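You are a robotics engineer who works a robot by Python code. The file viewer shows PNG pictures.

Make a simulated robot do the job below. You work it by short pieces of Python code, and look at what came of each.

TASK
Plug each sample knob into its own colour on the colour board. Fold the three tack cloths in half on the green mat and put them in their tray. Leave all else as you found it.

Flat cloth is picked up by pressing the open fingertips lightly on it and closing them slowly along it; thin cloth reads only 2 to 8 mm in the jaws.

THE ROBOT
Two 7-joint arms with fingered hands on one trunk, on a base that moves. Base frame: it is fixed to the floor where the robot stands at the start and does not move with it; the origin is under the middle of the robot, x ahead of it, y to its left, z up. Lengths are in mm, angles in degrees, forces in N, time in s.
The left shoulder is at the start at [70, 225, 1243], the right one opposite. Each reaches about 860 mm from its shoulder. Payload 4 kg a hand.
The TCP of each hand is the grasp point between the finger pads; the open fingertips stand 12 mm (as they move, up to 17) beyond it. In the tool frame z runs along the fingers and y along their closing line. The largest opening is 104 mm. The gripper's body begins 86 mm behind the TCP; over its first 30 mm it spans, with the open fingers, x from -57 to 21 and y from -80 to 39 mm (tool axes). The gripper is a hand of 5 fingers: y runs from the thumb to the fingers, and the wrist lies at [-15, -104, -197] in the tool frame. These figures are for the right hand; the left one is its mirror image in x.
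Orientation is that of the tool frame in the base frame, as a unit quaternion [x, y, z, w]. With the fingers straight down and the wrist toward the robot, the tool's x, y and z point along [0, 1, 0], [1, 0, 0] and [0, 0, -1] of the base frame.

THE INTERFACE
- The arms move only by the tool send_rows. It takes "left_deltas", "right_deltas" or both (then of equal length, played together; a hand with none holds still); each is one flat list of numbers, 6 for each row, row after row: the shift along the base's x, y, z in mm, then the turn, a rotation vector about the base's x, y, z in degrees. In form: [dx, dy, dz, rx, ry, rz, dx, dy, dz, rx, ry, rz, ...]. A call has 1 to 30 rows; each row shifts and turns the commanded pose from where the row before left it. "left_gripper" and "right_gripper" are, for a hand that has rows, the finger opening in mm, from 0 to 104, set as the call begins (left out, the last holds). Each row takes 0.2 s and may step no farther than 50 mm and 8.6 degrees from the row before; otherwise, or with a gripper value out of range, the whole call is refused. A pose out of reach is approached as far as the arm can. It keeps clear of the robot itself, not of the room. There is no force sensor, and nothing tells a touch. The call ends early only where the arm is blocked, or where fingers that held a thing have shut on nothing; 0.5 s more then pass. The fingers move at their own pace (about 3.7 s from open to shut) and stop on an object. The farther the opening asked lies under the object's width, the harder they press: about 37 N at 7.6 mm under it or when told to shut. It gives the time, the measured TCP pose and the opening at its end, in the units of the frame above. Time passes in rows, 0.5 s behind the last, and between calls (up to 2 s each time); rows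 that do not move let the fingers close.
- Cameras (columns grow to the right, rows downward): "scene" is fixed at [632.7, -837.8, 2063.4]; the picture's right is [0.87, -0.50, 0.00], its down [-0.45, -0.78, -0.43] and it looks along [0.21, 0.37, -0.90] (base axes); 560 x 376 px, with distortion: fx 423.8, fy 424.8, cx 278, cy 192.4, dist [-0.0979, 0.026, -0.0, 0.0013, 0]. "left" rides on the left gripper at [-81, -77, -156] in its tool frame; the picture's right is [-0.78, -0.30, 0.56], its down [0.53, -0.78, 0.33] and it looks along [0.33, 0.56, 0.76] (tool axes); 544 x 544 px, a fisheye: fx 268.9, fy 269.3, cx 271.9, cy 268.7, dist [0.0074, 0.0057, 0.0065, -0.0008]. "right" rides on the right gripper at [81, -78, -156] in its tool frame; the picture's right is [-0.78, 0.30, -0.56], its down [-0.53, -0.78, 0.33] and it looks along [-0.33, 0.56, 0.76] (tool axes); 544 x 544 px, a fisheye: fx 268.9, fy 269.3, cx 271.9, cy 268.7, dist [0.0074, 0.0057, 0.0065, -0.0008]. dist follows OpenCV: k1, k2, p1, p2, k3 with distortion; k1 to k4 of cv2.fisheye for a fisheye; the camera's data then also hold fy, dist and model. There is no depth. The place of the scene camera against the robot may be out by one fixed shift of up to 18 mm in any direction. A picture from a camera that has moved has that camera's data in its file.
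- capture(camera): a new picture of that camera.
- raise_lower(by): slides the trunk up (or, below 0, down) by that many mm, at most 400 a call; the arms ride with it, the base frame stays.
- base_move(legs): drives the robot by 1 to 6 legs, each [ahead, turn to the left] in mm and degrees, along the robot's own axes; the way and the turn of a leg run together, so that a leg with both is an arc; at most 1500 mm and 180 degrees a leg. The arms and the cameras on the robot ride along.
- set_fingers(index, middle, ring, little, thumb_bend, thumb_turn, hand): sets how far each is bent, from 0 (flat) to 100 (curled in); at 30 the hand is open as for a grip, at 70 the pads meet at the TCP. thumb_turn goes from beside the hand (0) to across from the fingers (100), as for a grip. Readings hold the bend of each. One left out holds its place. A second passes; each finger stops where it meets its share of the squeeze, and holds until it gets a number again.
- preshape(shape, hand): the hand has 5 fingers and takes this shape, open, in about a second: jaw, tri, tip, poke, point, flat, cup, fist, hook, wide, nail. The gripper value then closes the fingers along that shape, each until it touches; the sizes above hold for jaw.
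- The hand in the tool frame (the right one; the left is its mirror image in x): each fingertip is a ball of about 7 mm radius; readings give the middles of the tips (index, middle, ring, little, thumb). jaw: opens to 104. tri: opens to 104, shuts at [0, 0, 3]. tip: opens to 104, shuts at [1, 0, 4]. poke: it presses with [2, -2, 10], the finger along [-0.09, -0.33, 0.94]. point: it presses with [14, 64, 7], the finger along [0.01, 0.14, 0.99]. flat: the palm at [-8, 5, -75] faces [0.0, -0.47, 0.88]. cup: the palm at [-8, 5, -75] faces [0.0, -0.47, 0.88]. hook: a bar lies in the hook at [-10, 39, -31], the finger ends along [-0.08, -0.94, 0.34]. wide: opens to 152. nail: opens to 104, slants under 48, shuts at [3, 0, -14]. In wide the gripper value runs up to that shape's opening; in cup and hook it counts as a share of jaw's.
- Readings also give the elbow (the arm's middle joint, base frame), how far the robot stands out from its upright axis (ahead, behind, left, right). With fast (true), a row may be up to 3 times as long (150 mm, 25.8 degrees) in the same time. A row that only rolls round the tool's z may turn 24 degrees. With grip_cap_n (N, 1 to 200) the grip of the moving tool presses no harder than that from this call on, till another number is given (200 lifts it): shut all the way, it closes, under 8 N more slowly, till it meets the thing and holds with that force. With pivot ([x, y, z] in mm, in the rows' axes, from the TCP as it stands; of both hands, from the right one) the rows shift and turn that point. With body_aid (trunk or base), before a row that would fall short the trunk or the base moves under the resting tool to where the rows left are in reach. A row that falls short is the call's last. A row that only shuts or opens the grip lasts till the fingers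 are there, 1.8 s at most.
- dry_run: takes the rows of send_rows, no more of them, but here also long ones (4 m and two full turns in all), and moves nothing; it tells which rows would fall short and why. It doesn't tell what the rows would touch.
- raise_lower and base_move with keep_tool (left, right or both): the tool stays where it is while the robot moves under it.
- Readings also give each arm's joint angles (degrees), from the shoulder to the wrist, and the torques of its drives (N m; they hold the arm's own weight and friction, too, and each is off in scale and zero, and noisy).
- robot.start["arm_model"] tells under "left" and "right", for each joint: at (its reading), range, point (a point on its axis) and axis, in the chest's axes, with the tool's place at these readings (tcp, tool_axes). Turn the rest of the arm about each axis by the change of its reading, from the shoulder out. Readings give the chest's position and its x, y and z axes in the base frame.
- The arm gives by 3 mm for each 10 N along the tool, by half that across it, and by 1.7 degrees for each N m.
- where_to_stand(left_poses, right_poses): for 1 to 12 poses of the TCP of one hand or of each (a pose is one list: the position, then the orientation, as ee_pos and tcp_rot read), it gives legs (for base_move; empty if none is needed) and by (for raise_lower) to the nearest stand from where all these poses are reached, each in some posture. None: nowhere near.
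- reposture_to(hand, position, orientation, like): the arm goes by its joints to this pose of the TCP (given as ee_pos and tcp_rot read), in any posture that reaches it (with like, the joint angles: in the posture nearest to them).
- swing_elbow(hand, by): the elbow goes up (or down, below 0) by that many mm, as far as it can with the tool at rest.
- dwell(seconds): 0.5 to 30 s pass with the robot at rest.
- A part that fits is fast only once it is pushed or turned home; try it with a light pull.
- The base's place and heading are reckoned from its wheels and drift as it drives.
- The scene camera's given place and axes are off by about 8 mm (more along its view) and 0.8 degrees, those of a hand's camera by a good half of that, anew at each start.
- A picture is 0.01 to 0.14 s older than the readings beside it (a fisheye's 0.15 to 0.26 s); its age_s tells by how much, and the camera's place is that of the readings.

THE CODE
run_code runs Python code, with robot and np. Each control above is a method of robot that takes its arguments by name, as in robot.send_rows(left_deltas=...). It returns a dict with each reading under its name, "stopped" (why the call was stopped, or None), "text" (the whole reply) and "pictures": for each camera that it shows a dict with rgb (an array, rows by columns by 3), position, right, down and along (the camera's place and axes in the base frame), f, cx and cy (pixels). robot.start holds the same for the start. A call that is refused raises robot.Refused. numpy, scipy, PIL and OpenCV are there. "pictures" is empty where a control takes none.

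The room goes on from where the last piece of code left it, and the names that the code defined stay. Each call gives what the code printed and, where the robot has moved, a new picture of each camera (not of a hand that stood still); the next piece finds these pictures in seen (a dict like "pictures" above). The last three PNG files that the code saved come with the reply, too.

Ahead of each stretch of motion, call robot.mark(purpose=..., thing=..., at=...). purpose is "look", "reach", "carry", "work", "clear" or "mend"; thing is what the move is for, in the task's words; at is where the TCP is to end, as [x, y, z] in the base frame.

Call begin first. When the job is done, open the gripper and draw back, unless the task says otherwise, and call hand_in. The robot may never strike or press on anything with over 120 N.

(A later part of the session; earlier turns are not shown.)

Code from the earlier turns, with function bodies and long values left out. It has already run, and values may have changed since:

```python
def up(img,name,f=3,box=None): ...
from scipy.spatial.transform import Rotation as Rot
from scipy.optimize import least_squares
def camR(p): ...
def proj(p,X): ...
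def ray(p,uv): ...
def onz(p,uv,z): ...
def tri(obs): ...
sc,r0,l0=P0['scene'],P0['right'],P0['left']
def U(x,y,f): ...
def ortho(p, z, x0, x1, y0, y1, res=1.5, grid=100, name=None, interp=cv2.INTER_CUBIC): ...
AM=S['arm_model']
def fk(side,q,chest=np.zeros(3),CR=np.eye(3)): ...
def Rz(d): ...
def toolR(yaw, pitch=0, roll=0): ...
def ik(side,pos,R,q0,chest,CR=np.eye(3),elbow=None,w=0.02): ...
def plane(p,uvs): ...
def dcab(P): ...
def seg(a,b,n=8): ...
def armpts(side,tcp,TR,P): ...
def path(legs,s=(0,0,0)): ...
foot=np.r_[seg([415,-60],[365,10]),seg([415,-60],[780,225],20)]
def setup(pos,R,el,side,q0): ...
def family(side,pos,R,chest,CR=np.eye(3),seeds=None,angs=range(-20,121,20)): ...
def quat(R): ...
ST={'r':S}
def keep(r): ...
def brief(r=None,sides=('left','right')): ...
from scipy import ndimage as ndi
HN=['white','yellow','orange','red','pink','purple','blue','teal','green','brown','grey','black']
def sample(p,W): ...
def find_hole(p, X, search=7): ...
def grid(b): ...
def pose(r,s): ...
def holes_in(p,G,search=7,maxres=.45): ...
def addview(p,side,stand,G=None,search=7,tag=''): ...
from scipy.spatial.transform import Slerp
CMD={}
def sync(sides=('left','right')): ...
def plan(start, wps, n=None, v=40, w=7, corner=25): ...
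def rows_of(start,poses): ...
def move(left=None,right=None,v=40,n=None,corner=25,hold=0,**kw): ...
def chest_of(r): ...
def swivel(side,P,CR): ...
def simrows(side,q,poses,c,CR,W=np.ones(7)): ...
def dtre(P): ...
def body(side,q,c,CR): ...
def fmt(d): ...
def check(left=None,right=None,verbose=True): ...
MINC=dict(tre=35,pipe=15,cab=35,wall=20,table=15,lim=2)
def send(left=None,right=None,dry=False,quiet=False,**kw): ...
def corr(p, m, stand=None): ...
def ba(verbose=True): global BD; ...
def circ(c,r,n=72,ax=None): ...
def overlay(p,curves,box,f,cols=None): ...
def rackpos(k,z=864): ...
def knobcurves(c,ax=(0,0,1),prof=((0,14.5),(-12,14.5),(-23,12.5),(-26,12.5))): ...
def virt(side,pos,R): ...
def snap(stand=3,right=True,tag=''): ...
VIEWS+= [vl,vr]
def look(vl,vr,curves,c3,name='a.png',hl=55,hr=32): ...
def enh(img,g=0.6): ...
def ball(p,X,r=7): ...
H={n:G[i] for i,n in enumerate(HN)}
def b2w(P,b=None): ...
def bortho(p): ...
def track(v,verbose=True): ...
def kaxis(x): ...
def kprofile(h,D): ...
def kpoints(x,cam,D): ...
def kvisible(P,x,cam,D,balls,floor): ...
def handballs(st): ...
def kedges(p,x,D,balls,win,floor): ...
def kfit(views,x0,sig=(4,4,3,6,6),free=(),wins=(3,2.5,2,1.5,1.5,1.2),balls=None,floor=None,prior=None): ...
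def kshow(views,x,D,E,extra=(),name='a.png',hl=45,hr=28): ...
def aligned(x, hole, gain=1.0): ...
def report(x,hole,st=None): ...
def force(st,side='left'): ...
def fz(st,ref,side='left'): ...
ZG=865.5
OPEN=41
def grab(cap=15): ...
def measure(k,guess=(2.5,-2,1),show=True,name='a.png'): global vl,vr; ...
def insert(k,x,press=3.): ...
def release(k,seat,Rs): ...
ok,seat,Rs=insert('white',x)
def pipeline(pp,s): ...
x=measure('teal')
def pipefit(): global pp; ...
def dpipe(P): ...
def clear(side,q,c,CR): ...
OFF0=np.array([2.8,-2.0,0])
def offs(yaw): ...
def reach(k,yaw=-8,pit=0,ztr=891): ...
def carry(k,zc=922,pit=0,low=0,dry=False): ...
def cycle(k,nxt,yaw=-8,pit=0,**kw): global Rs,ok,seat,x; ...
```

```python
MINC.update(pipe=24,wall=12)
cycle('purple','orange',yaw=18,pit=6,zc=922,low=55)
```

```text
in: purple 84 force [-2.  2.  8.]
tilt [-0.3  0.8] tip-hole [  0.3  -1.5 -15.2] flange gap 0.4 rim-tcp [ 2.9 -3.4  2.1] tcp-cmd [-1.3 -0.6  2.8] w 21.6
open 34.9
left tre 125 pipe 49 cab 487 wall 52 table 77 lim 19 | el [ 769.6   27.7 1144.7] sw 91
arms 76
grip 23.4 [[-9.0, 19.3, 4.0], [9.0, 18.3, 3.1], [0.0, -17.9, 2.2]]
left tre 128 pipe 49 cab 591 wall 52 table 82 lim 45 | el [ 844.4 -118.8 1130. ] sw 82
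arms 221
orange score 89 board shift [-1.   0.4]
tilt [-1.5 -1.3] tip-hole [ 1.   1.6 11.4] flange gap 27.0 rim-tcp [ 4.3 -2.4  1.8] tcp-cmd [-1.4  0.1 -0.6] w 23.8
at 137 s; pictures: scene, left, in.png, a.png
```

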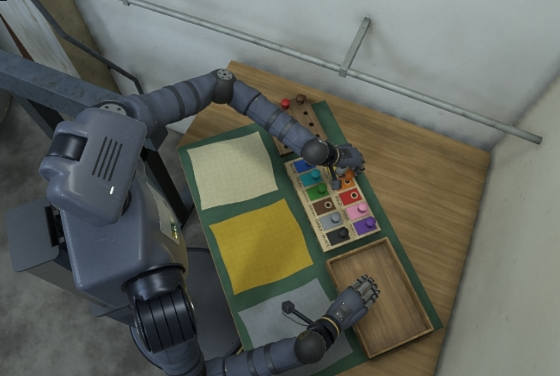

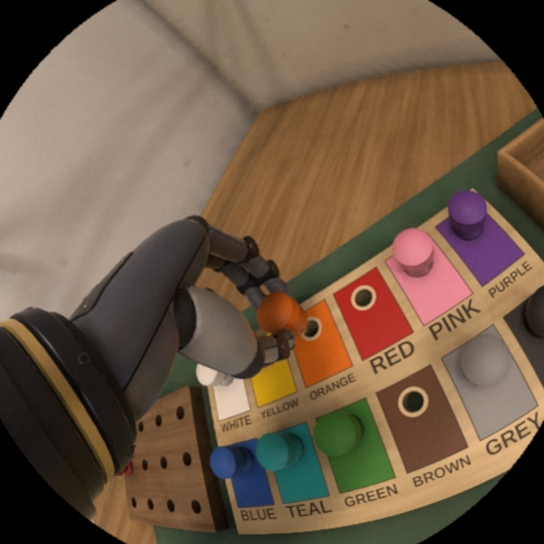

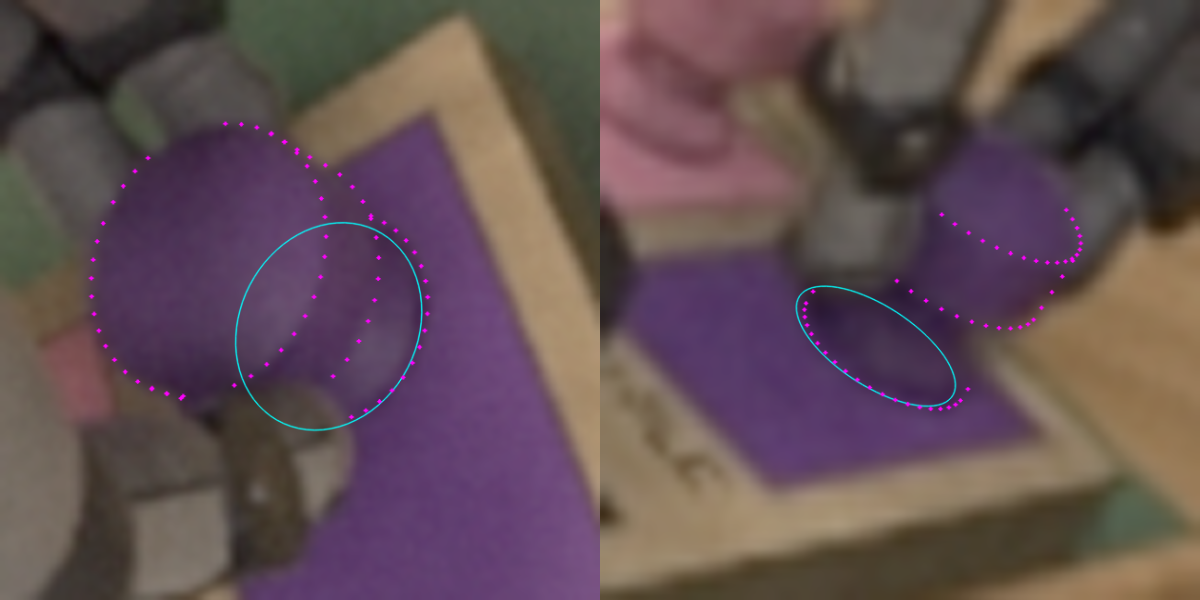

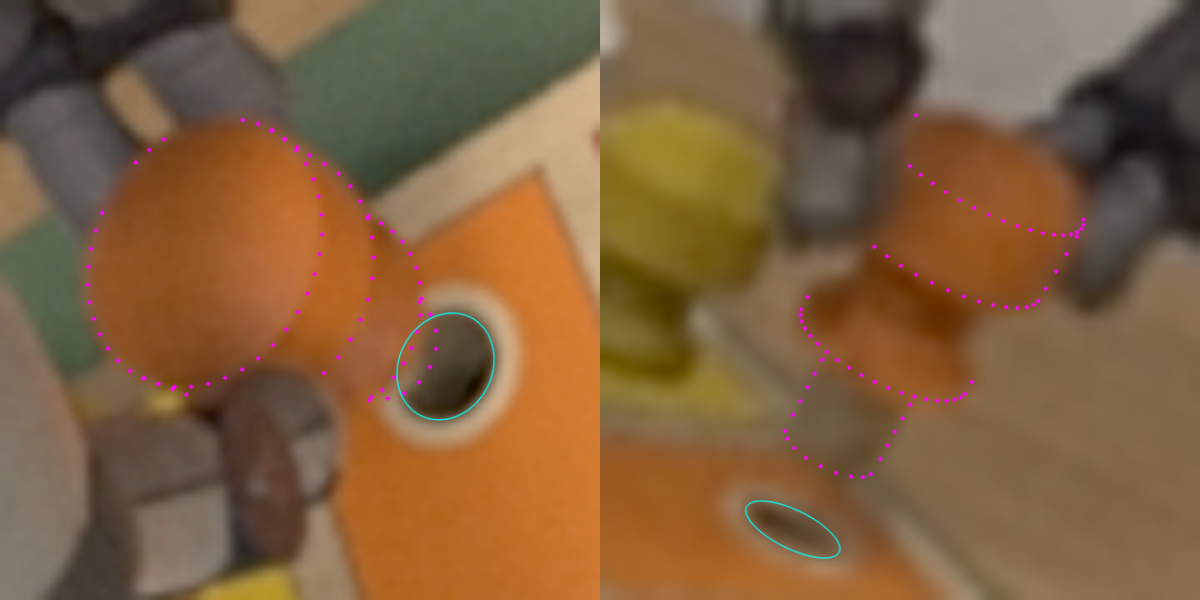

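```python
cycle('orange','red',yaw=18,pit=6,zc=922,low=70)
```

```text
in: orange 92 force [-4.  3.  8.]
tilt [0.5 0.7] tip-hole [ -0.2   0.2 -15.7] flange gap -0.1 rim-tcp [ 4.  -1.3  0.9] tcp-cmd [-0.9 -0.4  3.3] w 24.1
open 34.6
left tre 130 pipe 51 cab 597 wall 56 table 77 lim 45 | el [ 720.5   75.3 1161.2] sw 96
arms 222
grip 21.2 [[-8.9, 18.3, 4.9], [8.6, 17.2, 3.0], [1.0, -20.3, 3.2]]
left tre 133 pipe 52 cab 554 wall 56 table 82 lim 37 | el [ 850.3 -163.5 1126.3] sw 80
arms 171
red score 96 board shift [-0.7 -0.2]
tilt [-1.1 -0.6] tip-hole [-0.1  2.3 10. ] flange gap 25.6 rim-tcp [ 3.  -1.3  0.6] tcp-cmd [-0.9  0.2 -0.7] w 22.3
at 149 s; pictures: scene, left, in.png, a.png
```

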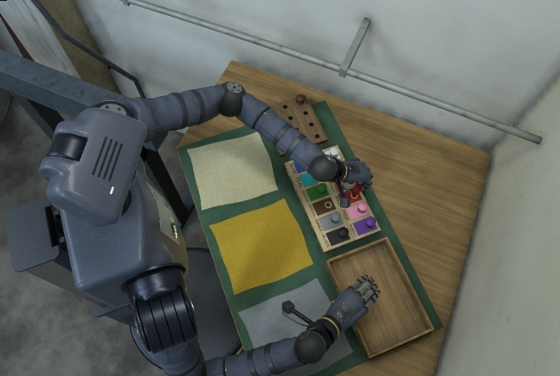

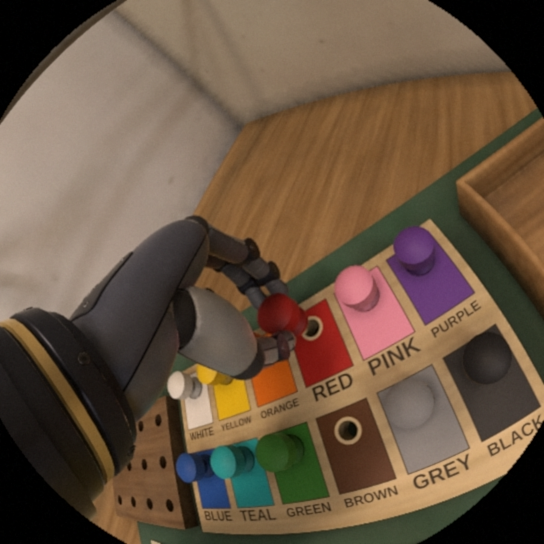

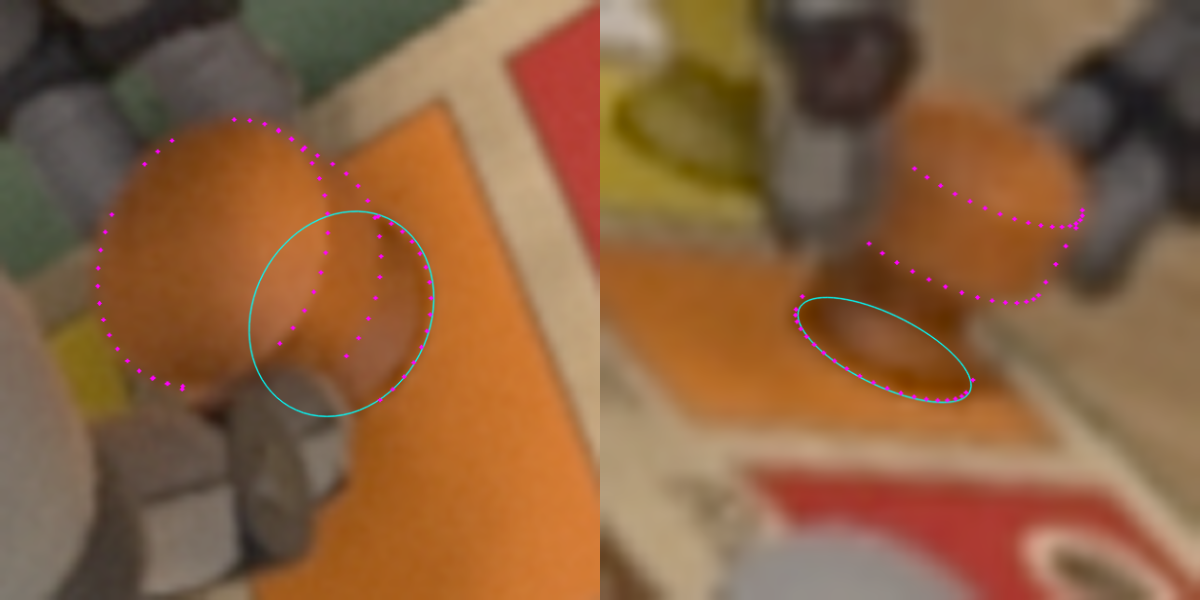

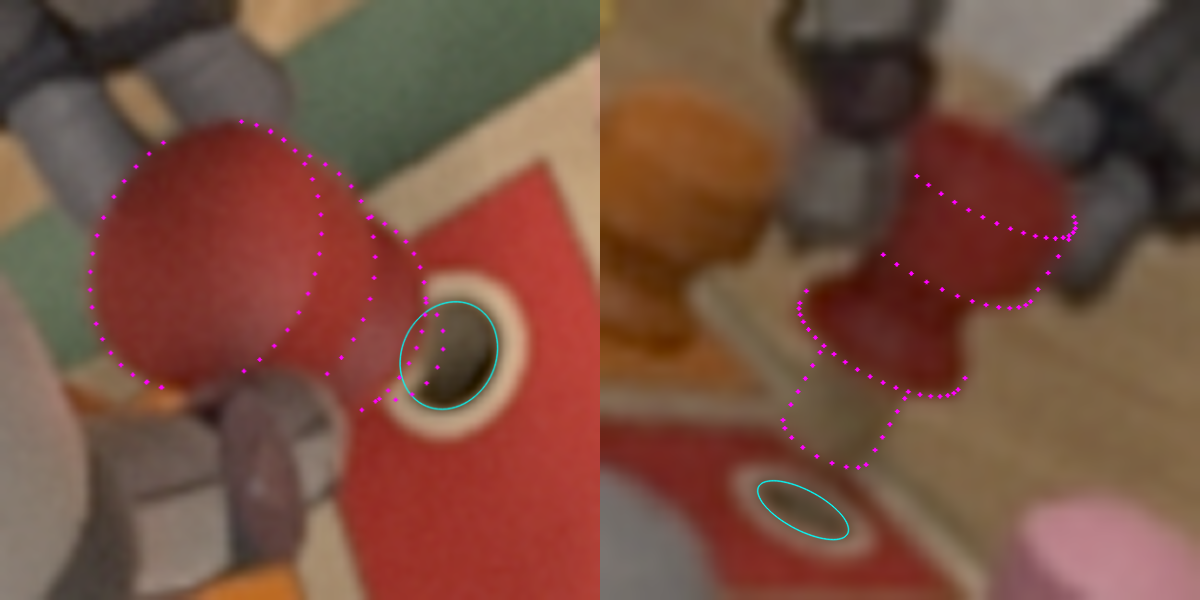

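```python
cycle('red','brown',yaw=35,pit=6,zc=922,low=70)
```

```text
in: red 83 force [-5.  4.  9.]
tilt [0.2 0.8] tip-hole [ -0.1  -0.4 -15.7] flange gap -0.1 rim-tcp [ 2.9 -1.2  0.9] tcp-cmd [-0.8  0.2  1.9] w 22.3
open 37.1
left tre 124 pipe 36 cab 557 wall 21 table 77 lim 37 | el [ 773.2   22.4 1140.8] sw 89
arms 169
grip 21.2 [[-10.0, 19.3, 4.1], [8.9, 18.6, 5.0], [0.1, -18.0, 2.9]]
left tre 123 pipe 37 cab 491 wall 21 table 82 lim 33 | el [ 838.  -126.1 1111.1] sw 78
arms 171
brown score 98 board shift [-0.4 -0.4]
tilt [-1.8 -1.6] tip-hole [ 1.7  2.7 10.7] flange gap 26.3 rim-tcp [ 4.  -1.2  0.6] tcp-cmd [-0.7 -0.3 -0.1] w 21.2
at 161 s; pictures: scene, left, in.png, a.png
```

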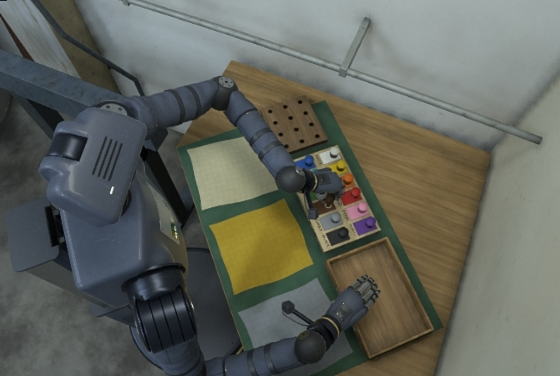

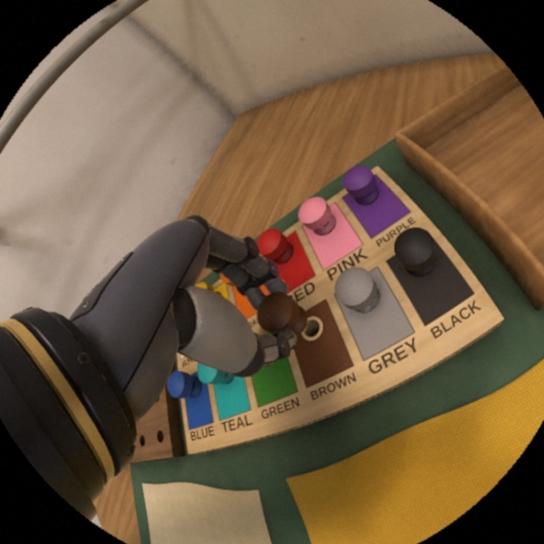

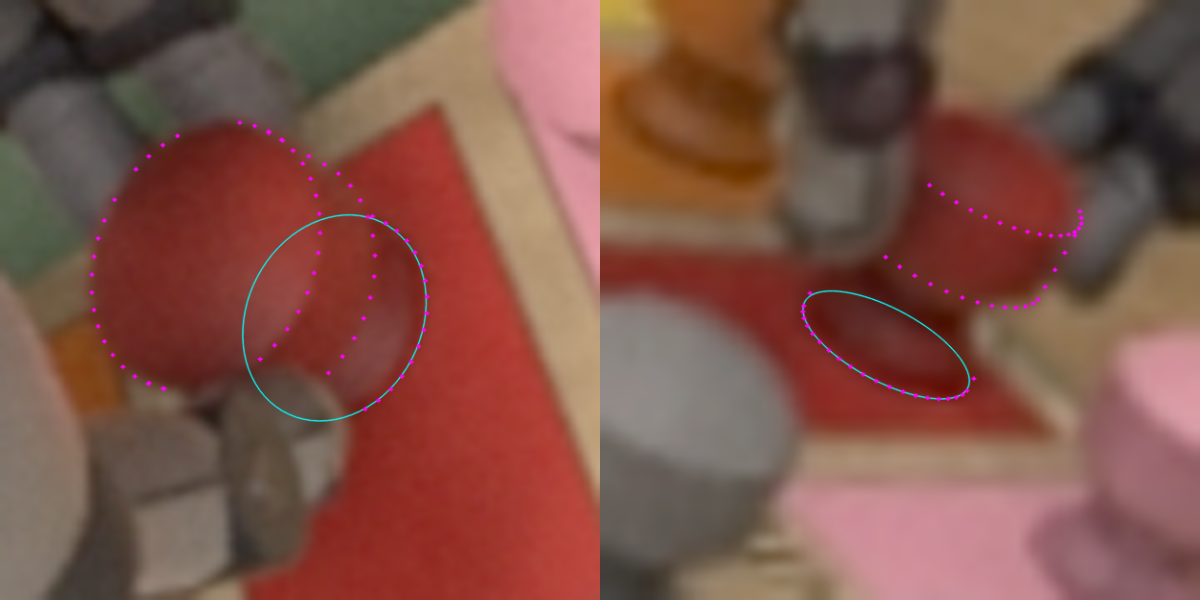

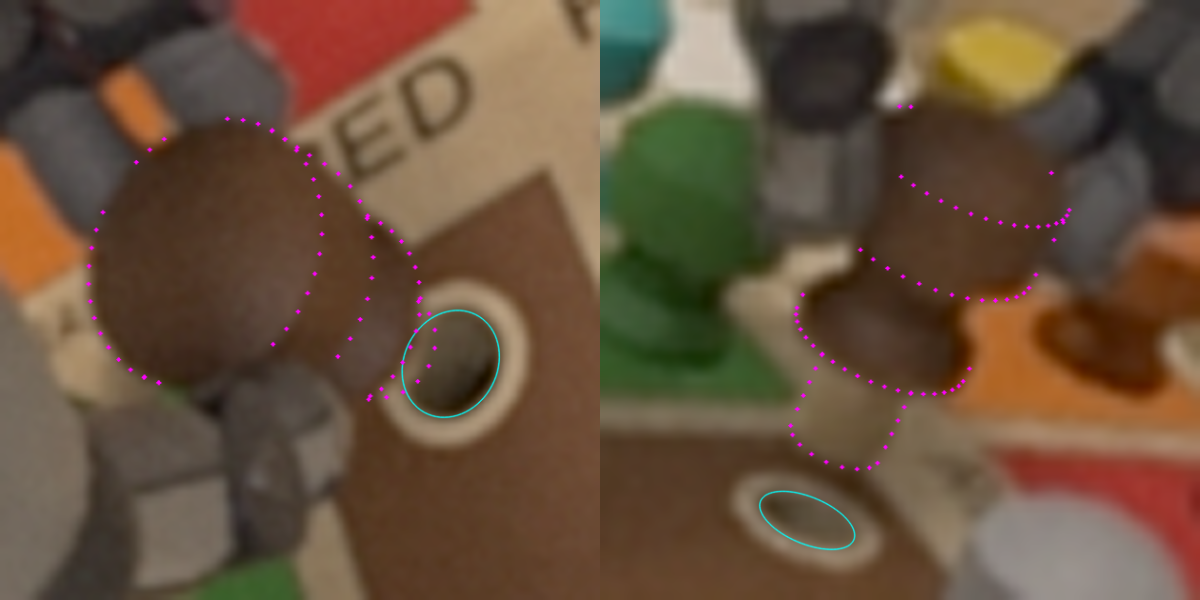

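```python
cycle('brown',None)
ZM=815.5
ortho(VIEWS[1]['cal'],ZM,560,1000,-900,-20,.6,50,name='b.png')
ortho(VIEWS[0]['cal'],ZM,560,1000,-900,-20,.6,50,name='c.png');
```

```text
in: brown 84 force [-3.  4.  9.]
tilt [0.9 1.1] tip-hole [ -0.9  -0.6 -15.6] flange gap 0.0 rim-tcp [ 3.6 -1.1  0.6] tcp-cmd [-0.5 -0.2  2.9] w 21.2
open 33.1
at 163 s; pictures: scene, left, in.png, b.png, c.png
```

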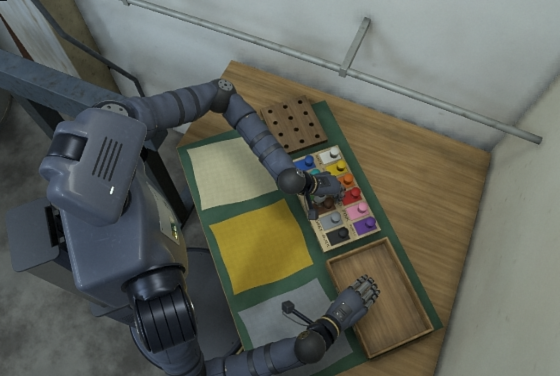

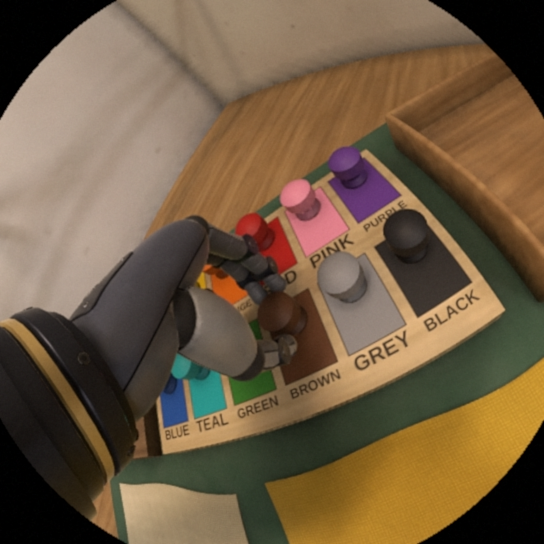

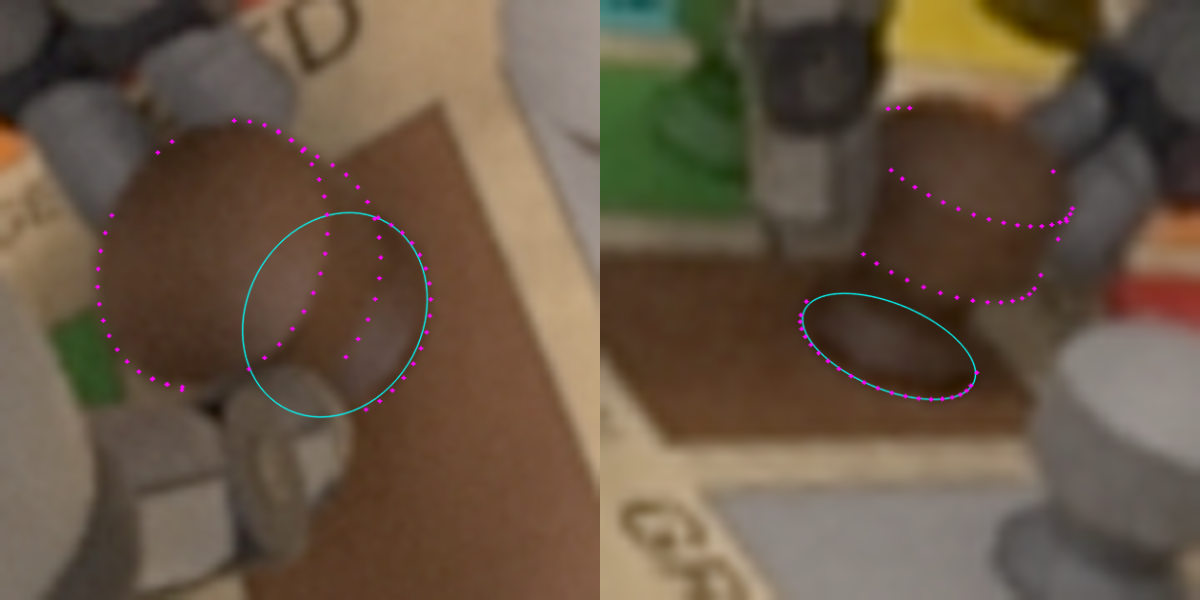

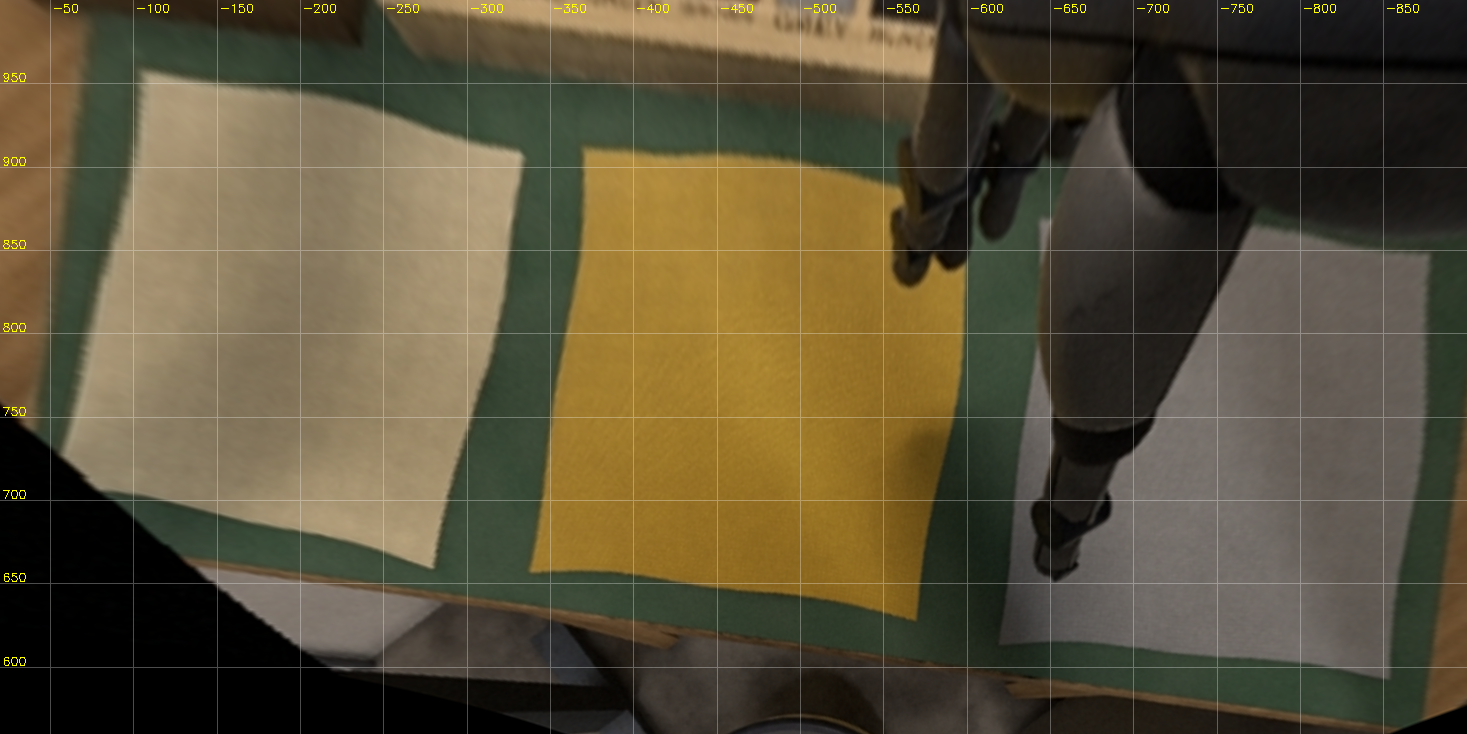

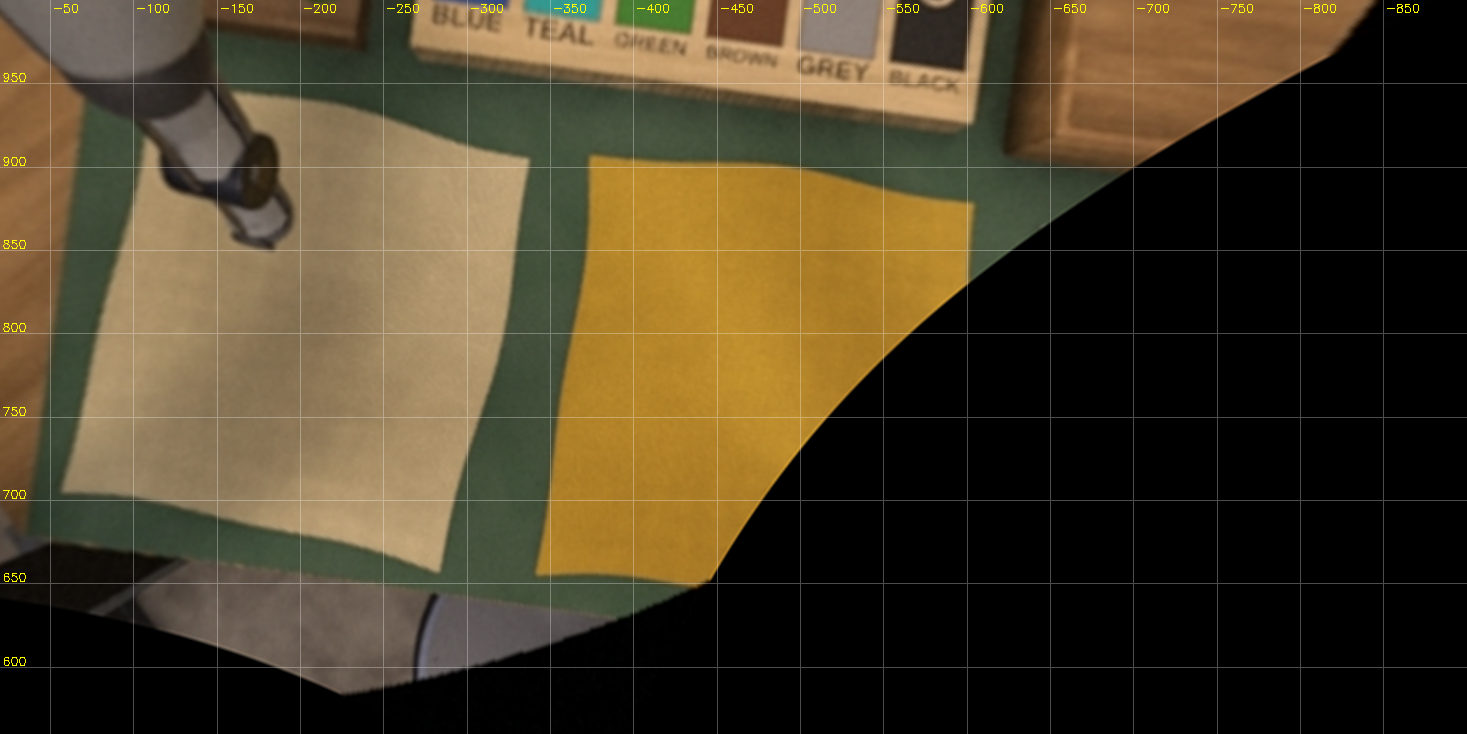

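```python
def corner(p,X,d1,d2,z=None,L=(5,32),win=7):
    # refine a corner from its two edges (directions d1,d2 from the corner), on plane z; returns pixel
    X=np.array(X,float); 
    for it,w in enumerate((win,3.)):
        lines=[]
        for d,o in((d1,d2),(d2,d1)):
            d=np.r_[d,0]; n=np.array([-d[1],d[0],0]); ts=np.arange(L[0],L[1],2.); s=np.arange(-w-2,w+2.01,.25)
            W=X+ts[:,None,None]*d+s[None,:,None]*n; v,uv=sample(p,W.reshape(-1,3))
            if uv.min()<2 or uv[:,0].max()>p['rgb'].shape[1]-3 or uv[:,1].max()>p['rgb'].shape[0]-3: return None
            if p['model']=='fisheye' and np.hypot(*(uv-272).T).max()>315: return None
            g=np.linalg.norm(ndi.gaussian_filter1d(v.reshape(len(ts),len(s),3),3,axis=1,order=1,mode='nearest'),axis=2); g=np.maximum(g-.5*g.max(1,keepdims=True),0)
            e=(g*s).sum(1)/(g.sum(1)+1e-9); a,b=np.polyfit(ts,e,1)
            if np.std(e-a*ts-b)>.6: return None
            lines.append((X+n*b,d+n*a))
        t=np.linalg.solve(np.c_[lines[0][1][:2],-lines[1][1][:2]],(lines[1][0]-lines[0][0])[:2]); X=lines[0][0]+t[0]*lines[0][1]
    return proj(p,X)[0]
CL={'cream':[(704,-58),(656,-283),(904,-335),(950,-108)],'yellow':[(655,-341),(628,-570),(878,-602),(907,-373)],'grey':[(613,-620),(593,-852),(846,-875),(866,-645)]}
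CW={}; scobs=[]
def unit(v): v=np.array(v,float); return v/np.linalg.norm(v)
for k,cs in CL.items():
    cs=np.array(cs,float); CW[k]=[]
    for i in range(4):
        d1,d2=unit(cs[(i+1)%4]-cs[i]),unit(cs[i-1]-cs[i]); ob=[]
        for v in VIEWS:
            p=v.get('trk',v['cal']); uv=corner(p,np.r_[cs[i],818],d1,d2,win=5)
            if uv is not None and np.linalg.norm(onz(p,uv,818)[0,:2]-cs[i])<7: ob.append((p,uv))
        if len(ob)>1: X,e=tri(ob); print(k,i,len(ob),X,np.abs(e).max())
        elif ob: X=onz(ob[0][0],ob[0][1],818)[0]; print(k,i,1,X)
        else: X=np.r_[cs[i],818]; print(k,i,'none')
        CW[k].append(X)
```

```text
cream 0 1 [706.  -58.3 818. ]
cream 1 2 [ 657.7 -284.   819.6] 0.3
cream 2 7 [ 903.4 -337.6  819.7] 0.2
cream 3 6 [ 951.8 -112.9  819.8] 0.5
yellow 0 2 [ 656.3 -341.   819. ] 0.3
yellow 1 1 [ 627.3 -569.2  818. ]
yellow 2 4 [ 877.  -601.5  819.1] 0.4
yellow 3 6 [ 905.7 -373.1  819.8] 0.3
grey 0 1 [ 613.1 -618.2  818. ]
grey 1 1 [ 592.1 -850.3  818. ]
grey 2 4 [ 842.5 -871.7  820.3] 0.6
grey 3 1 [ 864.7 -641.2  818. ]
at 163 s; pictures: none, as the robot has not moved
```

```python
ZC=819.6
for k in CW:
    for i in range(4):
        if abs(CW[k][i][2]-818)<1e-6:
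            p=VIEWS[0 if k=='cream' else 1]['cal']; CW[k][i]=onz(p,proj(p,CW[k][i]),ZC)[0]
    CW[k]=np.array(CW[k])
SX=[(H['blue'],U(926,490,3)),(H['white'],U(1001,464,3)),(H['green'],U(964,571,3)),(H['purple'],U(1106,673,3)),(H['black'],U(1026,703,3)),(CW['cream'][3],U(777,394,3)),(CW['cream'][0],U(560,449,3)),(CW['cream'][1],U(606,629,3)),(CW['yellow'][0],U(628,676,3)),(CW['yellow'][1],U(703,885,3)),(CW['grey'][2],U(1060,1055,3))]
def fitscene(SX):
    X=np.array([a for a,b in SX]);u=np.array([b for a,b in SX])
    s=least_squares(lambda e:np.r_[((proj(corr(sc,e),X)-u)/.3).ravel(),e/[25,25,25,1.2,1.2,1.2]],np.zeros(6),loss='soft_l1'); print(s.x,np.abs(s.fun[:-6]).mean()*.3); return s.x
SE=fitscene(SX); scc=corr(sc,SE); SX=[]
for n in HN:
    h=find_hole(scc,H[n],2)
    if h: SX.append((H[n],proj(scc,h[0])[0]))
for k,cs in CW.items():
    for i in range(4):
        uv=corner(scc,cs[i],unit(cs[(i+1)%4,:2]-cs[i,:2]),unit(cs[i-1,:2]-cs[i,:2]),win=5)
        if uv is not None: SX.append((cs[i],uv))
print(len(SX)); SE=fitscene(SX); scc=corr(sc,SE)
pr=VIEWS[7]['trk']
for nm,a,b in(('rim NL',(120,251),U(977,783,3)),('rim FL',(222,226),U(1163,710,3)),('rim NR',(355,466),U(1112,1074,3))): print(nm,tri([(pr,a),(scc,b)]))
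up(pr['rgb'],'a.png',4,(90,200,380,490))
ortho(scc,ZC,540,1220,-960,0,.7,50,name='b.png');
```

```text
[-27.2   8.3   3.8   0.9  -0.5   1. ] 0.16233498416583303
23
[-27.9   5.1   6.1   1.   -0.6   1. ] 0.09210428731051379
rim NL (array([ 902.2, -620.8,  865.1]), [array([-0.8, -0.5]), array([0.2, 0.2])])
rim FL (array([1105.3, -648.7,  859. ]), [array([-0.7, -0.7]), array([0.3, 0.4])])
rim NR (array([ 866.9, -907.1,  861.9]), [array([-0.1, -0.6]), array([-0.1,  0.2])])
at 163 s; pictures: a.png, b.png
```

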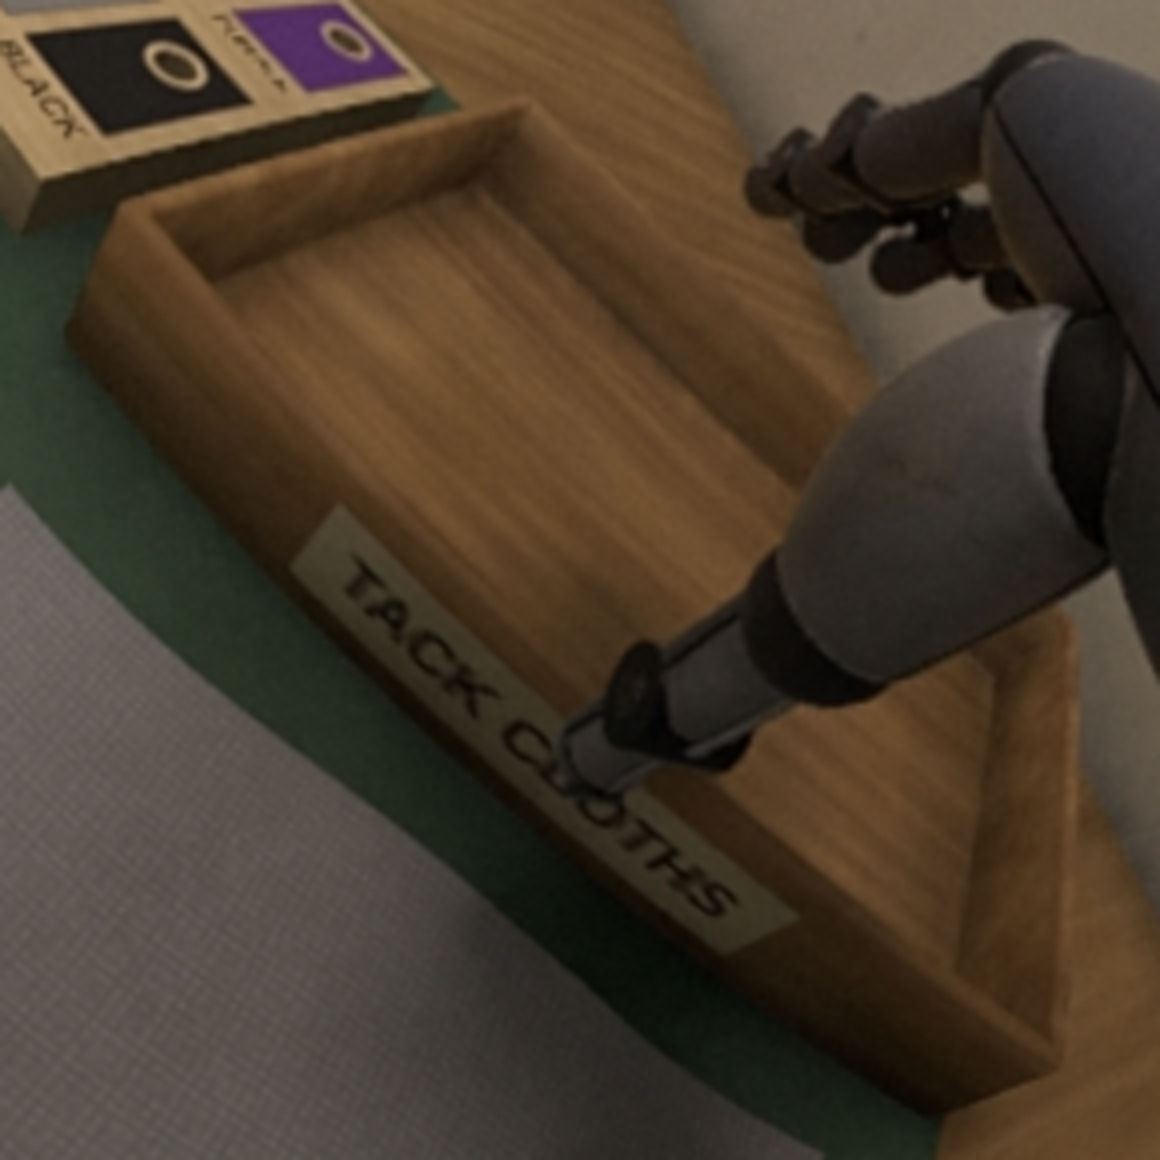

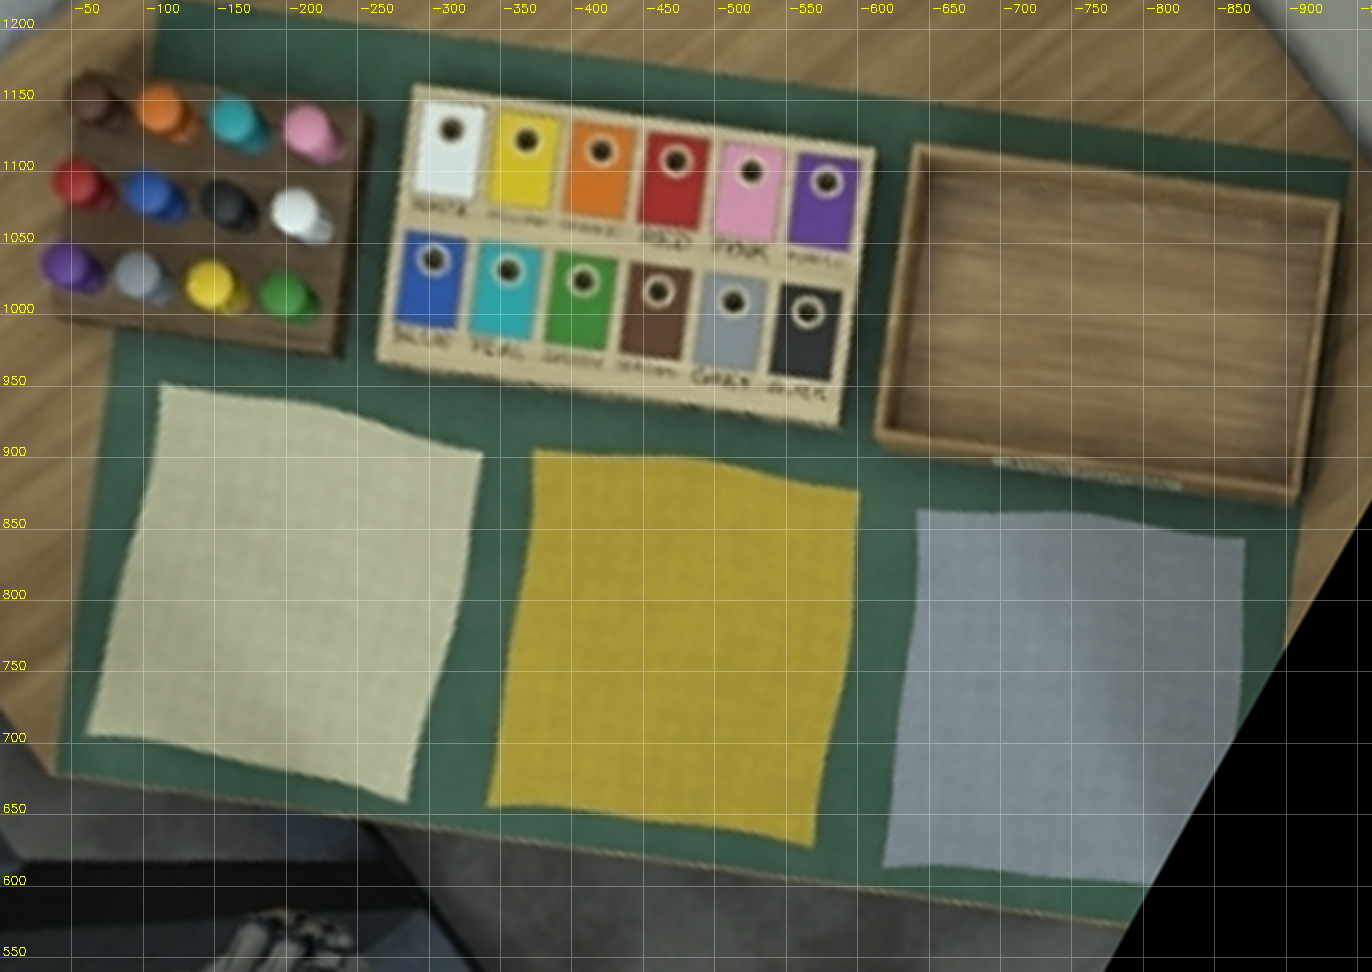

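```python
def cframe(cs):
    cs=np.array(cs)[:,:2]; u=unit((cs[3]+cs[2]-cs[0]-cs[1])); return u,np.array([-u[1],u[0]]),np.degrees(np.arctan2(u[1],u[0]))
def chest_at(x,y,h,z=1243.4): return np.array([x,y,z]),Rz(h)
def simseq(steps,q=None,base=None,show=True):
    q=q or {s:np.array(ST['r'][s+'_joint angles']) for s in('left','right')}; q=dict(q); c,CR=chest_of(ST['r']) if base is None else chest_at(*base)
    for stp in steps:
        if stp[0]=='base':
            c0,CR0=c,CR; c,CR=chest_at(*stp[1]); cl={s:[] for s in q}; h0=np.degrees(np.arctan2(CR0[1,0],CR0[0,0]))
            for u in np.linspace(0,1,8):
                for s in q: cl[s].append(clear(s,q[s],c0+(c-c0)*u,Rz(h0+(stp[1][2]-h0)*u)))
            if show: print('base',stp[1],*[s[0]+': '+fmt({k:min(x[k] for x in cl[s]) for k in('tre','cab')}) for s in q],'foot',round(np.linalg.norm(foot-[15,12]-c[:2],axis=1).min()-270))
            continue
        if stp[0]=='swing':
            s=stp[1]; t,T,P,A=fk(s,q[s],c,CR); f=family(s,t,T,c,CR,[q[s]],angs=(stp[2],)); q[s]=f[0][1]; 
            if show: print('swing',s,P[3].round(),'->',f[0][2].round())
            continue
        B={};txt=[]
        for s,tg in(('left',stp[1]),('right',stp[2])):
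            t,T,P,A=fk(s,q[s],c,CR); qs=simrows(s,q[s],plan((t,T),[tg],6),c,CR); q[s]=qs[-1]; B[s]=[body(s,x,c,CR) for x in qs]
            cl=[clear(s,x,c,CR) for x in qs]; rg=np.array(AM[s]['range']); m=np.min([np.minimum(x-rg[:,0],rg[:,1]-x) for x in qs],0); P=B[s][-1][2]
            err=np.linalg.norm(fk(s,q[s],c,CR)[0]-tg[0]); key='tre' if s=='left' else 'cab'
            txt.append(f"{s[0]}: {key} {min(x[key] for x in cl):.0f} lim j{m.argmin()+1} {m.min():.0f} j4 {q[s][3]:.0f} j6 {q[s][5]:.0f} sw {swivel(s,P,CR):.0f} wr {(CR.T@(P[5]-c)).round().astype(int).tolist()}"+(f' ERR {err:.0f}' if err>2 else ''))
        ar=min((np.linalg.norm(a[0][:,None]-b[0][None],axis=2)-a[1][:,None]-b[1][None]).min() for a,b in zip(B['left'],B['right']))
        if show: print(f'{stp[0]:10s}',' | '.join(txt),'| arms',round(ar))
    return q
def pair(k,s,z,yl,yr,pit=0,ins=30,sh=(0,0)):
    cs=CW[k][:,:2]; u,l,h=cframe(cs)
    def Rr(y): return Rot.from_rotvec(np.r_[l,0]*np.radians(-pit)).as_matrix()@toolR(h+y)
    return (np.r_[cs[0]+u*s-l*ins+sh,z],Rr(yl)),(np.r_[cs[1]+u*s+l*ins+sh,z],Rr(yr))
def foldseq(k,yl,yr,pit): return [(k+' above',*pair(k,29,880,yl,yr)),(k+' grasp',*pair(k,29,830,yl,yr)),(k+' top',*pair(k,130,925,yl,yr,pit/2)),(k+' end',*pair(k,225,840,yl,yr,pit)),(k+' up',*pair(k,225,890,yl,yr,pit))]
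q=simseq([('pre',*pair('yellow',29,900,-25,25,sh=(139,-16))),('base',(307,-390,-6.6))]+foldseq('yellow',-25,25,0))
simseq(foldseq('cream',35,35,0),q,(307,-390,-6.6));
simseq(foldseq('grey',-30,-30,0),q,(307,-390,-6.6));
```

```text
pre        l: tre 127 lim j4 8 j4 136 j6 -77 sw 82 wr [282, 118, -146] | r: cab 69 lim j4 5 j4 139 j6 -93 sw -1 wr [279, -167, -145] | arms 33
base (307, -390, -6.6) l: tre 81 cab 435 r: tre 436 cab 159 foot 61
yellow above l: tre 72 lim j4 8 j4 133 j6 -74 sw 82 wr [282, 117, -166] | r: cab 209 lim j4 5 j4 137 j6 -88 sw -1 wr [279, -168, -166] | arms 33
yellow grasp l: tre 49 lim j4 11 j4 127 j6 -69 sw 82 wr [282, 117, -216] | r: cab 209 lim j4 8 j4 130 j6 -77 sw -1 wr [279, -168, -216] | arms 33
yellow top l: tre 57 lim j4 17 j4 120 j6 -66 sw 87 wr [383, 116, -121] | r: cab 179 lim j4 14 j4 124 j6 -97 sw 2 wr [380, -169, -121] | arms 33
yellow end l: tre 101 lim j4 26 j4 93 j6 -48 sw 89 wr [478, 115, -206] | r: cab 166 lim j6 20 j4 96 j6 -77 sw 3 wr [475, -171, -206] | arms 33
yellow up  l: tre 104 lim j4 46 j4 98 j6 -53 sw 89 wr [478, 115, -156] | r: cab 164 lim j2 23 j4 101 j6 -85 sw 3 wr [475, -171, -156] | arms 33
cream above l: tre 55 lim j4 9 j4 135 j6 -74 sw 103 wr [286, 303, -166] | r: cab 183 lim j2 1 j4 103 j6 -83 sw -15 wr [284, 108, -166] | arms 8
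cream grasp l: tre 39 lim j4 10 j4 128 j6 -70 sw 106 wr [286, 303, -216] | r: cab 216 lim j2 1 j4 98 j6 -75 sw -15 wr [284, 108, -216] | arms 29
cream top  l: tre 49 lim j4 16 j4 122 j6 -76 sw 94 wr [387, 293, -121] | r: cab 216 lim j2 -4 j4 94 j6 -86 sw -11 wr [385, 98, -121] | arms 29
cream end  l: tre 83 lim j4 25 j4 95 j6 -65 sw 94 wr [481, 284, -206] | r: cab 216 lim j2 -3 j4 67 j6 -66 sw -7 wr [479, 89, -206] | arms 29
cream up   l: tre 87 lim j4 44 j4 100 j6 -70 sw 92 wr [481, 284, -156] | r: cab 216 lim j2 -2 j4 73 j6 -74 sw -7 wr [479, 89, -156] | arms 29
grey above l: tre 123 lim j2 12 j4 94 j6 -82 sw 73 wr [275, -157, -166] | r: cab 47 lim j4 10 j4 134 j6 -88 sw 12 wr [265, -355, -166] | arms 4
grey grasp l: tre 199 lim j2 12 j4 89 j6 -77 sw 72 wr [275, -157, -216] | r: cab 47 lim j4 11 j4 128 j6 -77 sw 11 wr [265, -355, -216] | arms 15
grey top   l: tre 201 lim j2 12 j4 84 j6 -74 sw 76 wr [376, -155, -121] | r: cab 53 lim j4 16 j4 122 j6 -97 sw 5 wr [366, -353, -121] | arms 15
grey end   l: tre 217 lim j2 9 j4 54 j6 -53 sw 77 wr [471, -153, -206] | r: cab 79 lim j6 21 j4 96 j6 -77 sw 3 wr [461, -351, -206] | arms 19
grey up    l: tre 225 lim j2 9 j4 61 j6 -59 sw 77 wr [471, -153, -156] | r: cab 96 lim j6 30 j4 101 j6 -85 sw 3 wr [461, -351, -156] | arms 21
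at 163 s; pictures: none, as the robot has not moved
```

```python
robot.mark(purpose='clear',thing='brown sample knob',at=(CMD['left'][0]+[0,0,50]).round().tolist())
r=keep(robot.raise_lower(by=50)); sync(); brief()
vl,vr=snap(); track(vl); track(vr)
up(vr['p']['rgb'],'a.png',5,(0,60,240,300))
L,Rr_=pair('yellow',29,885,-25,25,sh=(139,-16))
move(left=[(CMD['left'][0]+[-60,20,0],None),L],right=[(CMD['right'][0]+[-20,40,0],None),Rr_],dry=True)
```

```text
t 164.5 stopped None base [445.1, -407.8, -6.6] chest [446.8, -406.2, 1293.3]
  left [1005.9, -464.7, 913.4] [0.754, 0.656, 0.013, 0.039] w 39.2 el [834.0, -126.0, 1152.0] q [63.5, 20.8, -90.9, 94.9, 22.8, -72.7, 84.9]
  right [899.6, -742.7, 969.4] [0.588, 0.766, 0.204, 0.158] w 103.7 el [440.0, -729.0, 979.0] q [-10.4, 15.9, 18.0, 120.8, 52.9, -54.9, -32.7]
left n 28 med px 0.07 board seems shifted [0.34, -0.58]
right n 20 med px 0.07 board seems shifted [2.26, 1.19]
left tre 143 pipe 79 cab 454 wall 265 table 95 lim 16 | el [ 787.9  -22.4 1149.5] sw 83
right tre 454 pipe 440 cab 70 wall 244 table 92 lim 11 | el [ 412.6 -601.4  973.9] sw -10
arms 33
[] every row is in reach
at 164 s; pictures: scene, right, left, a.png
```

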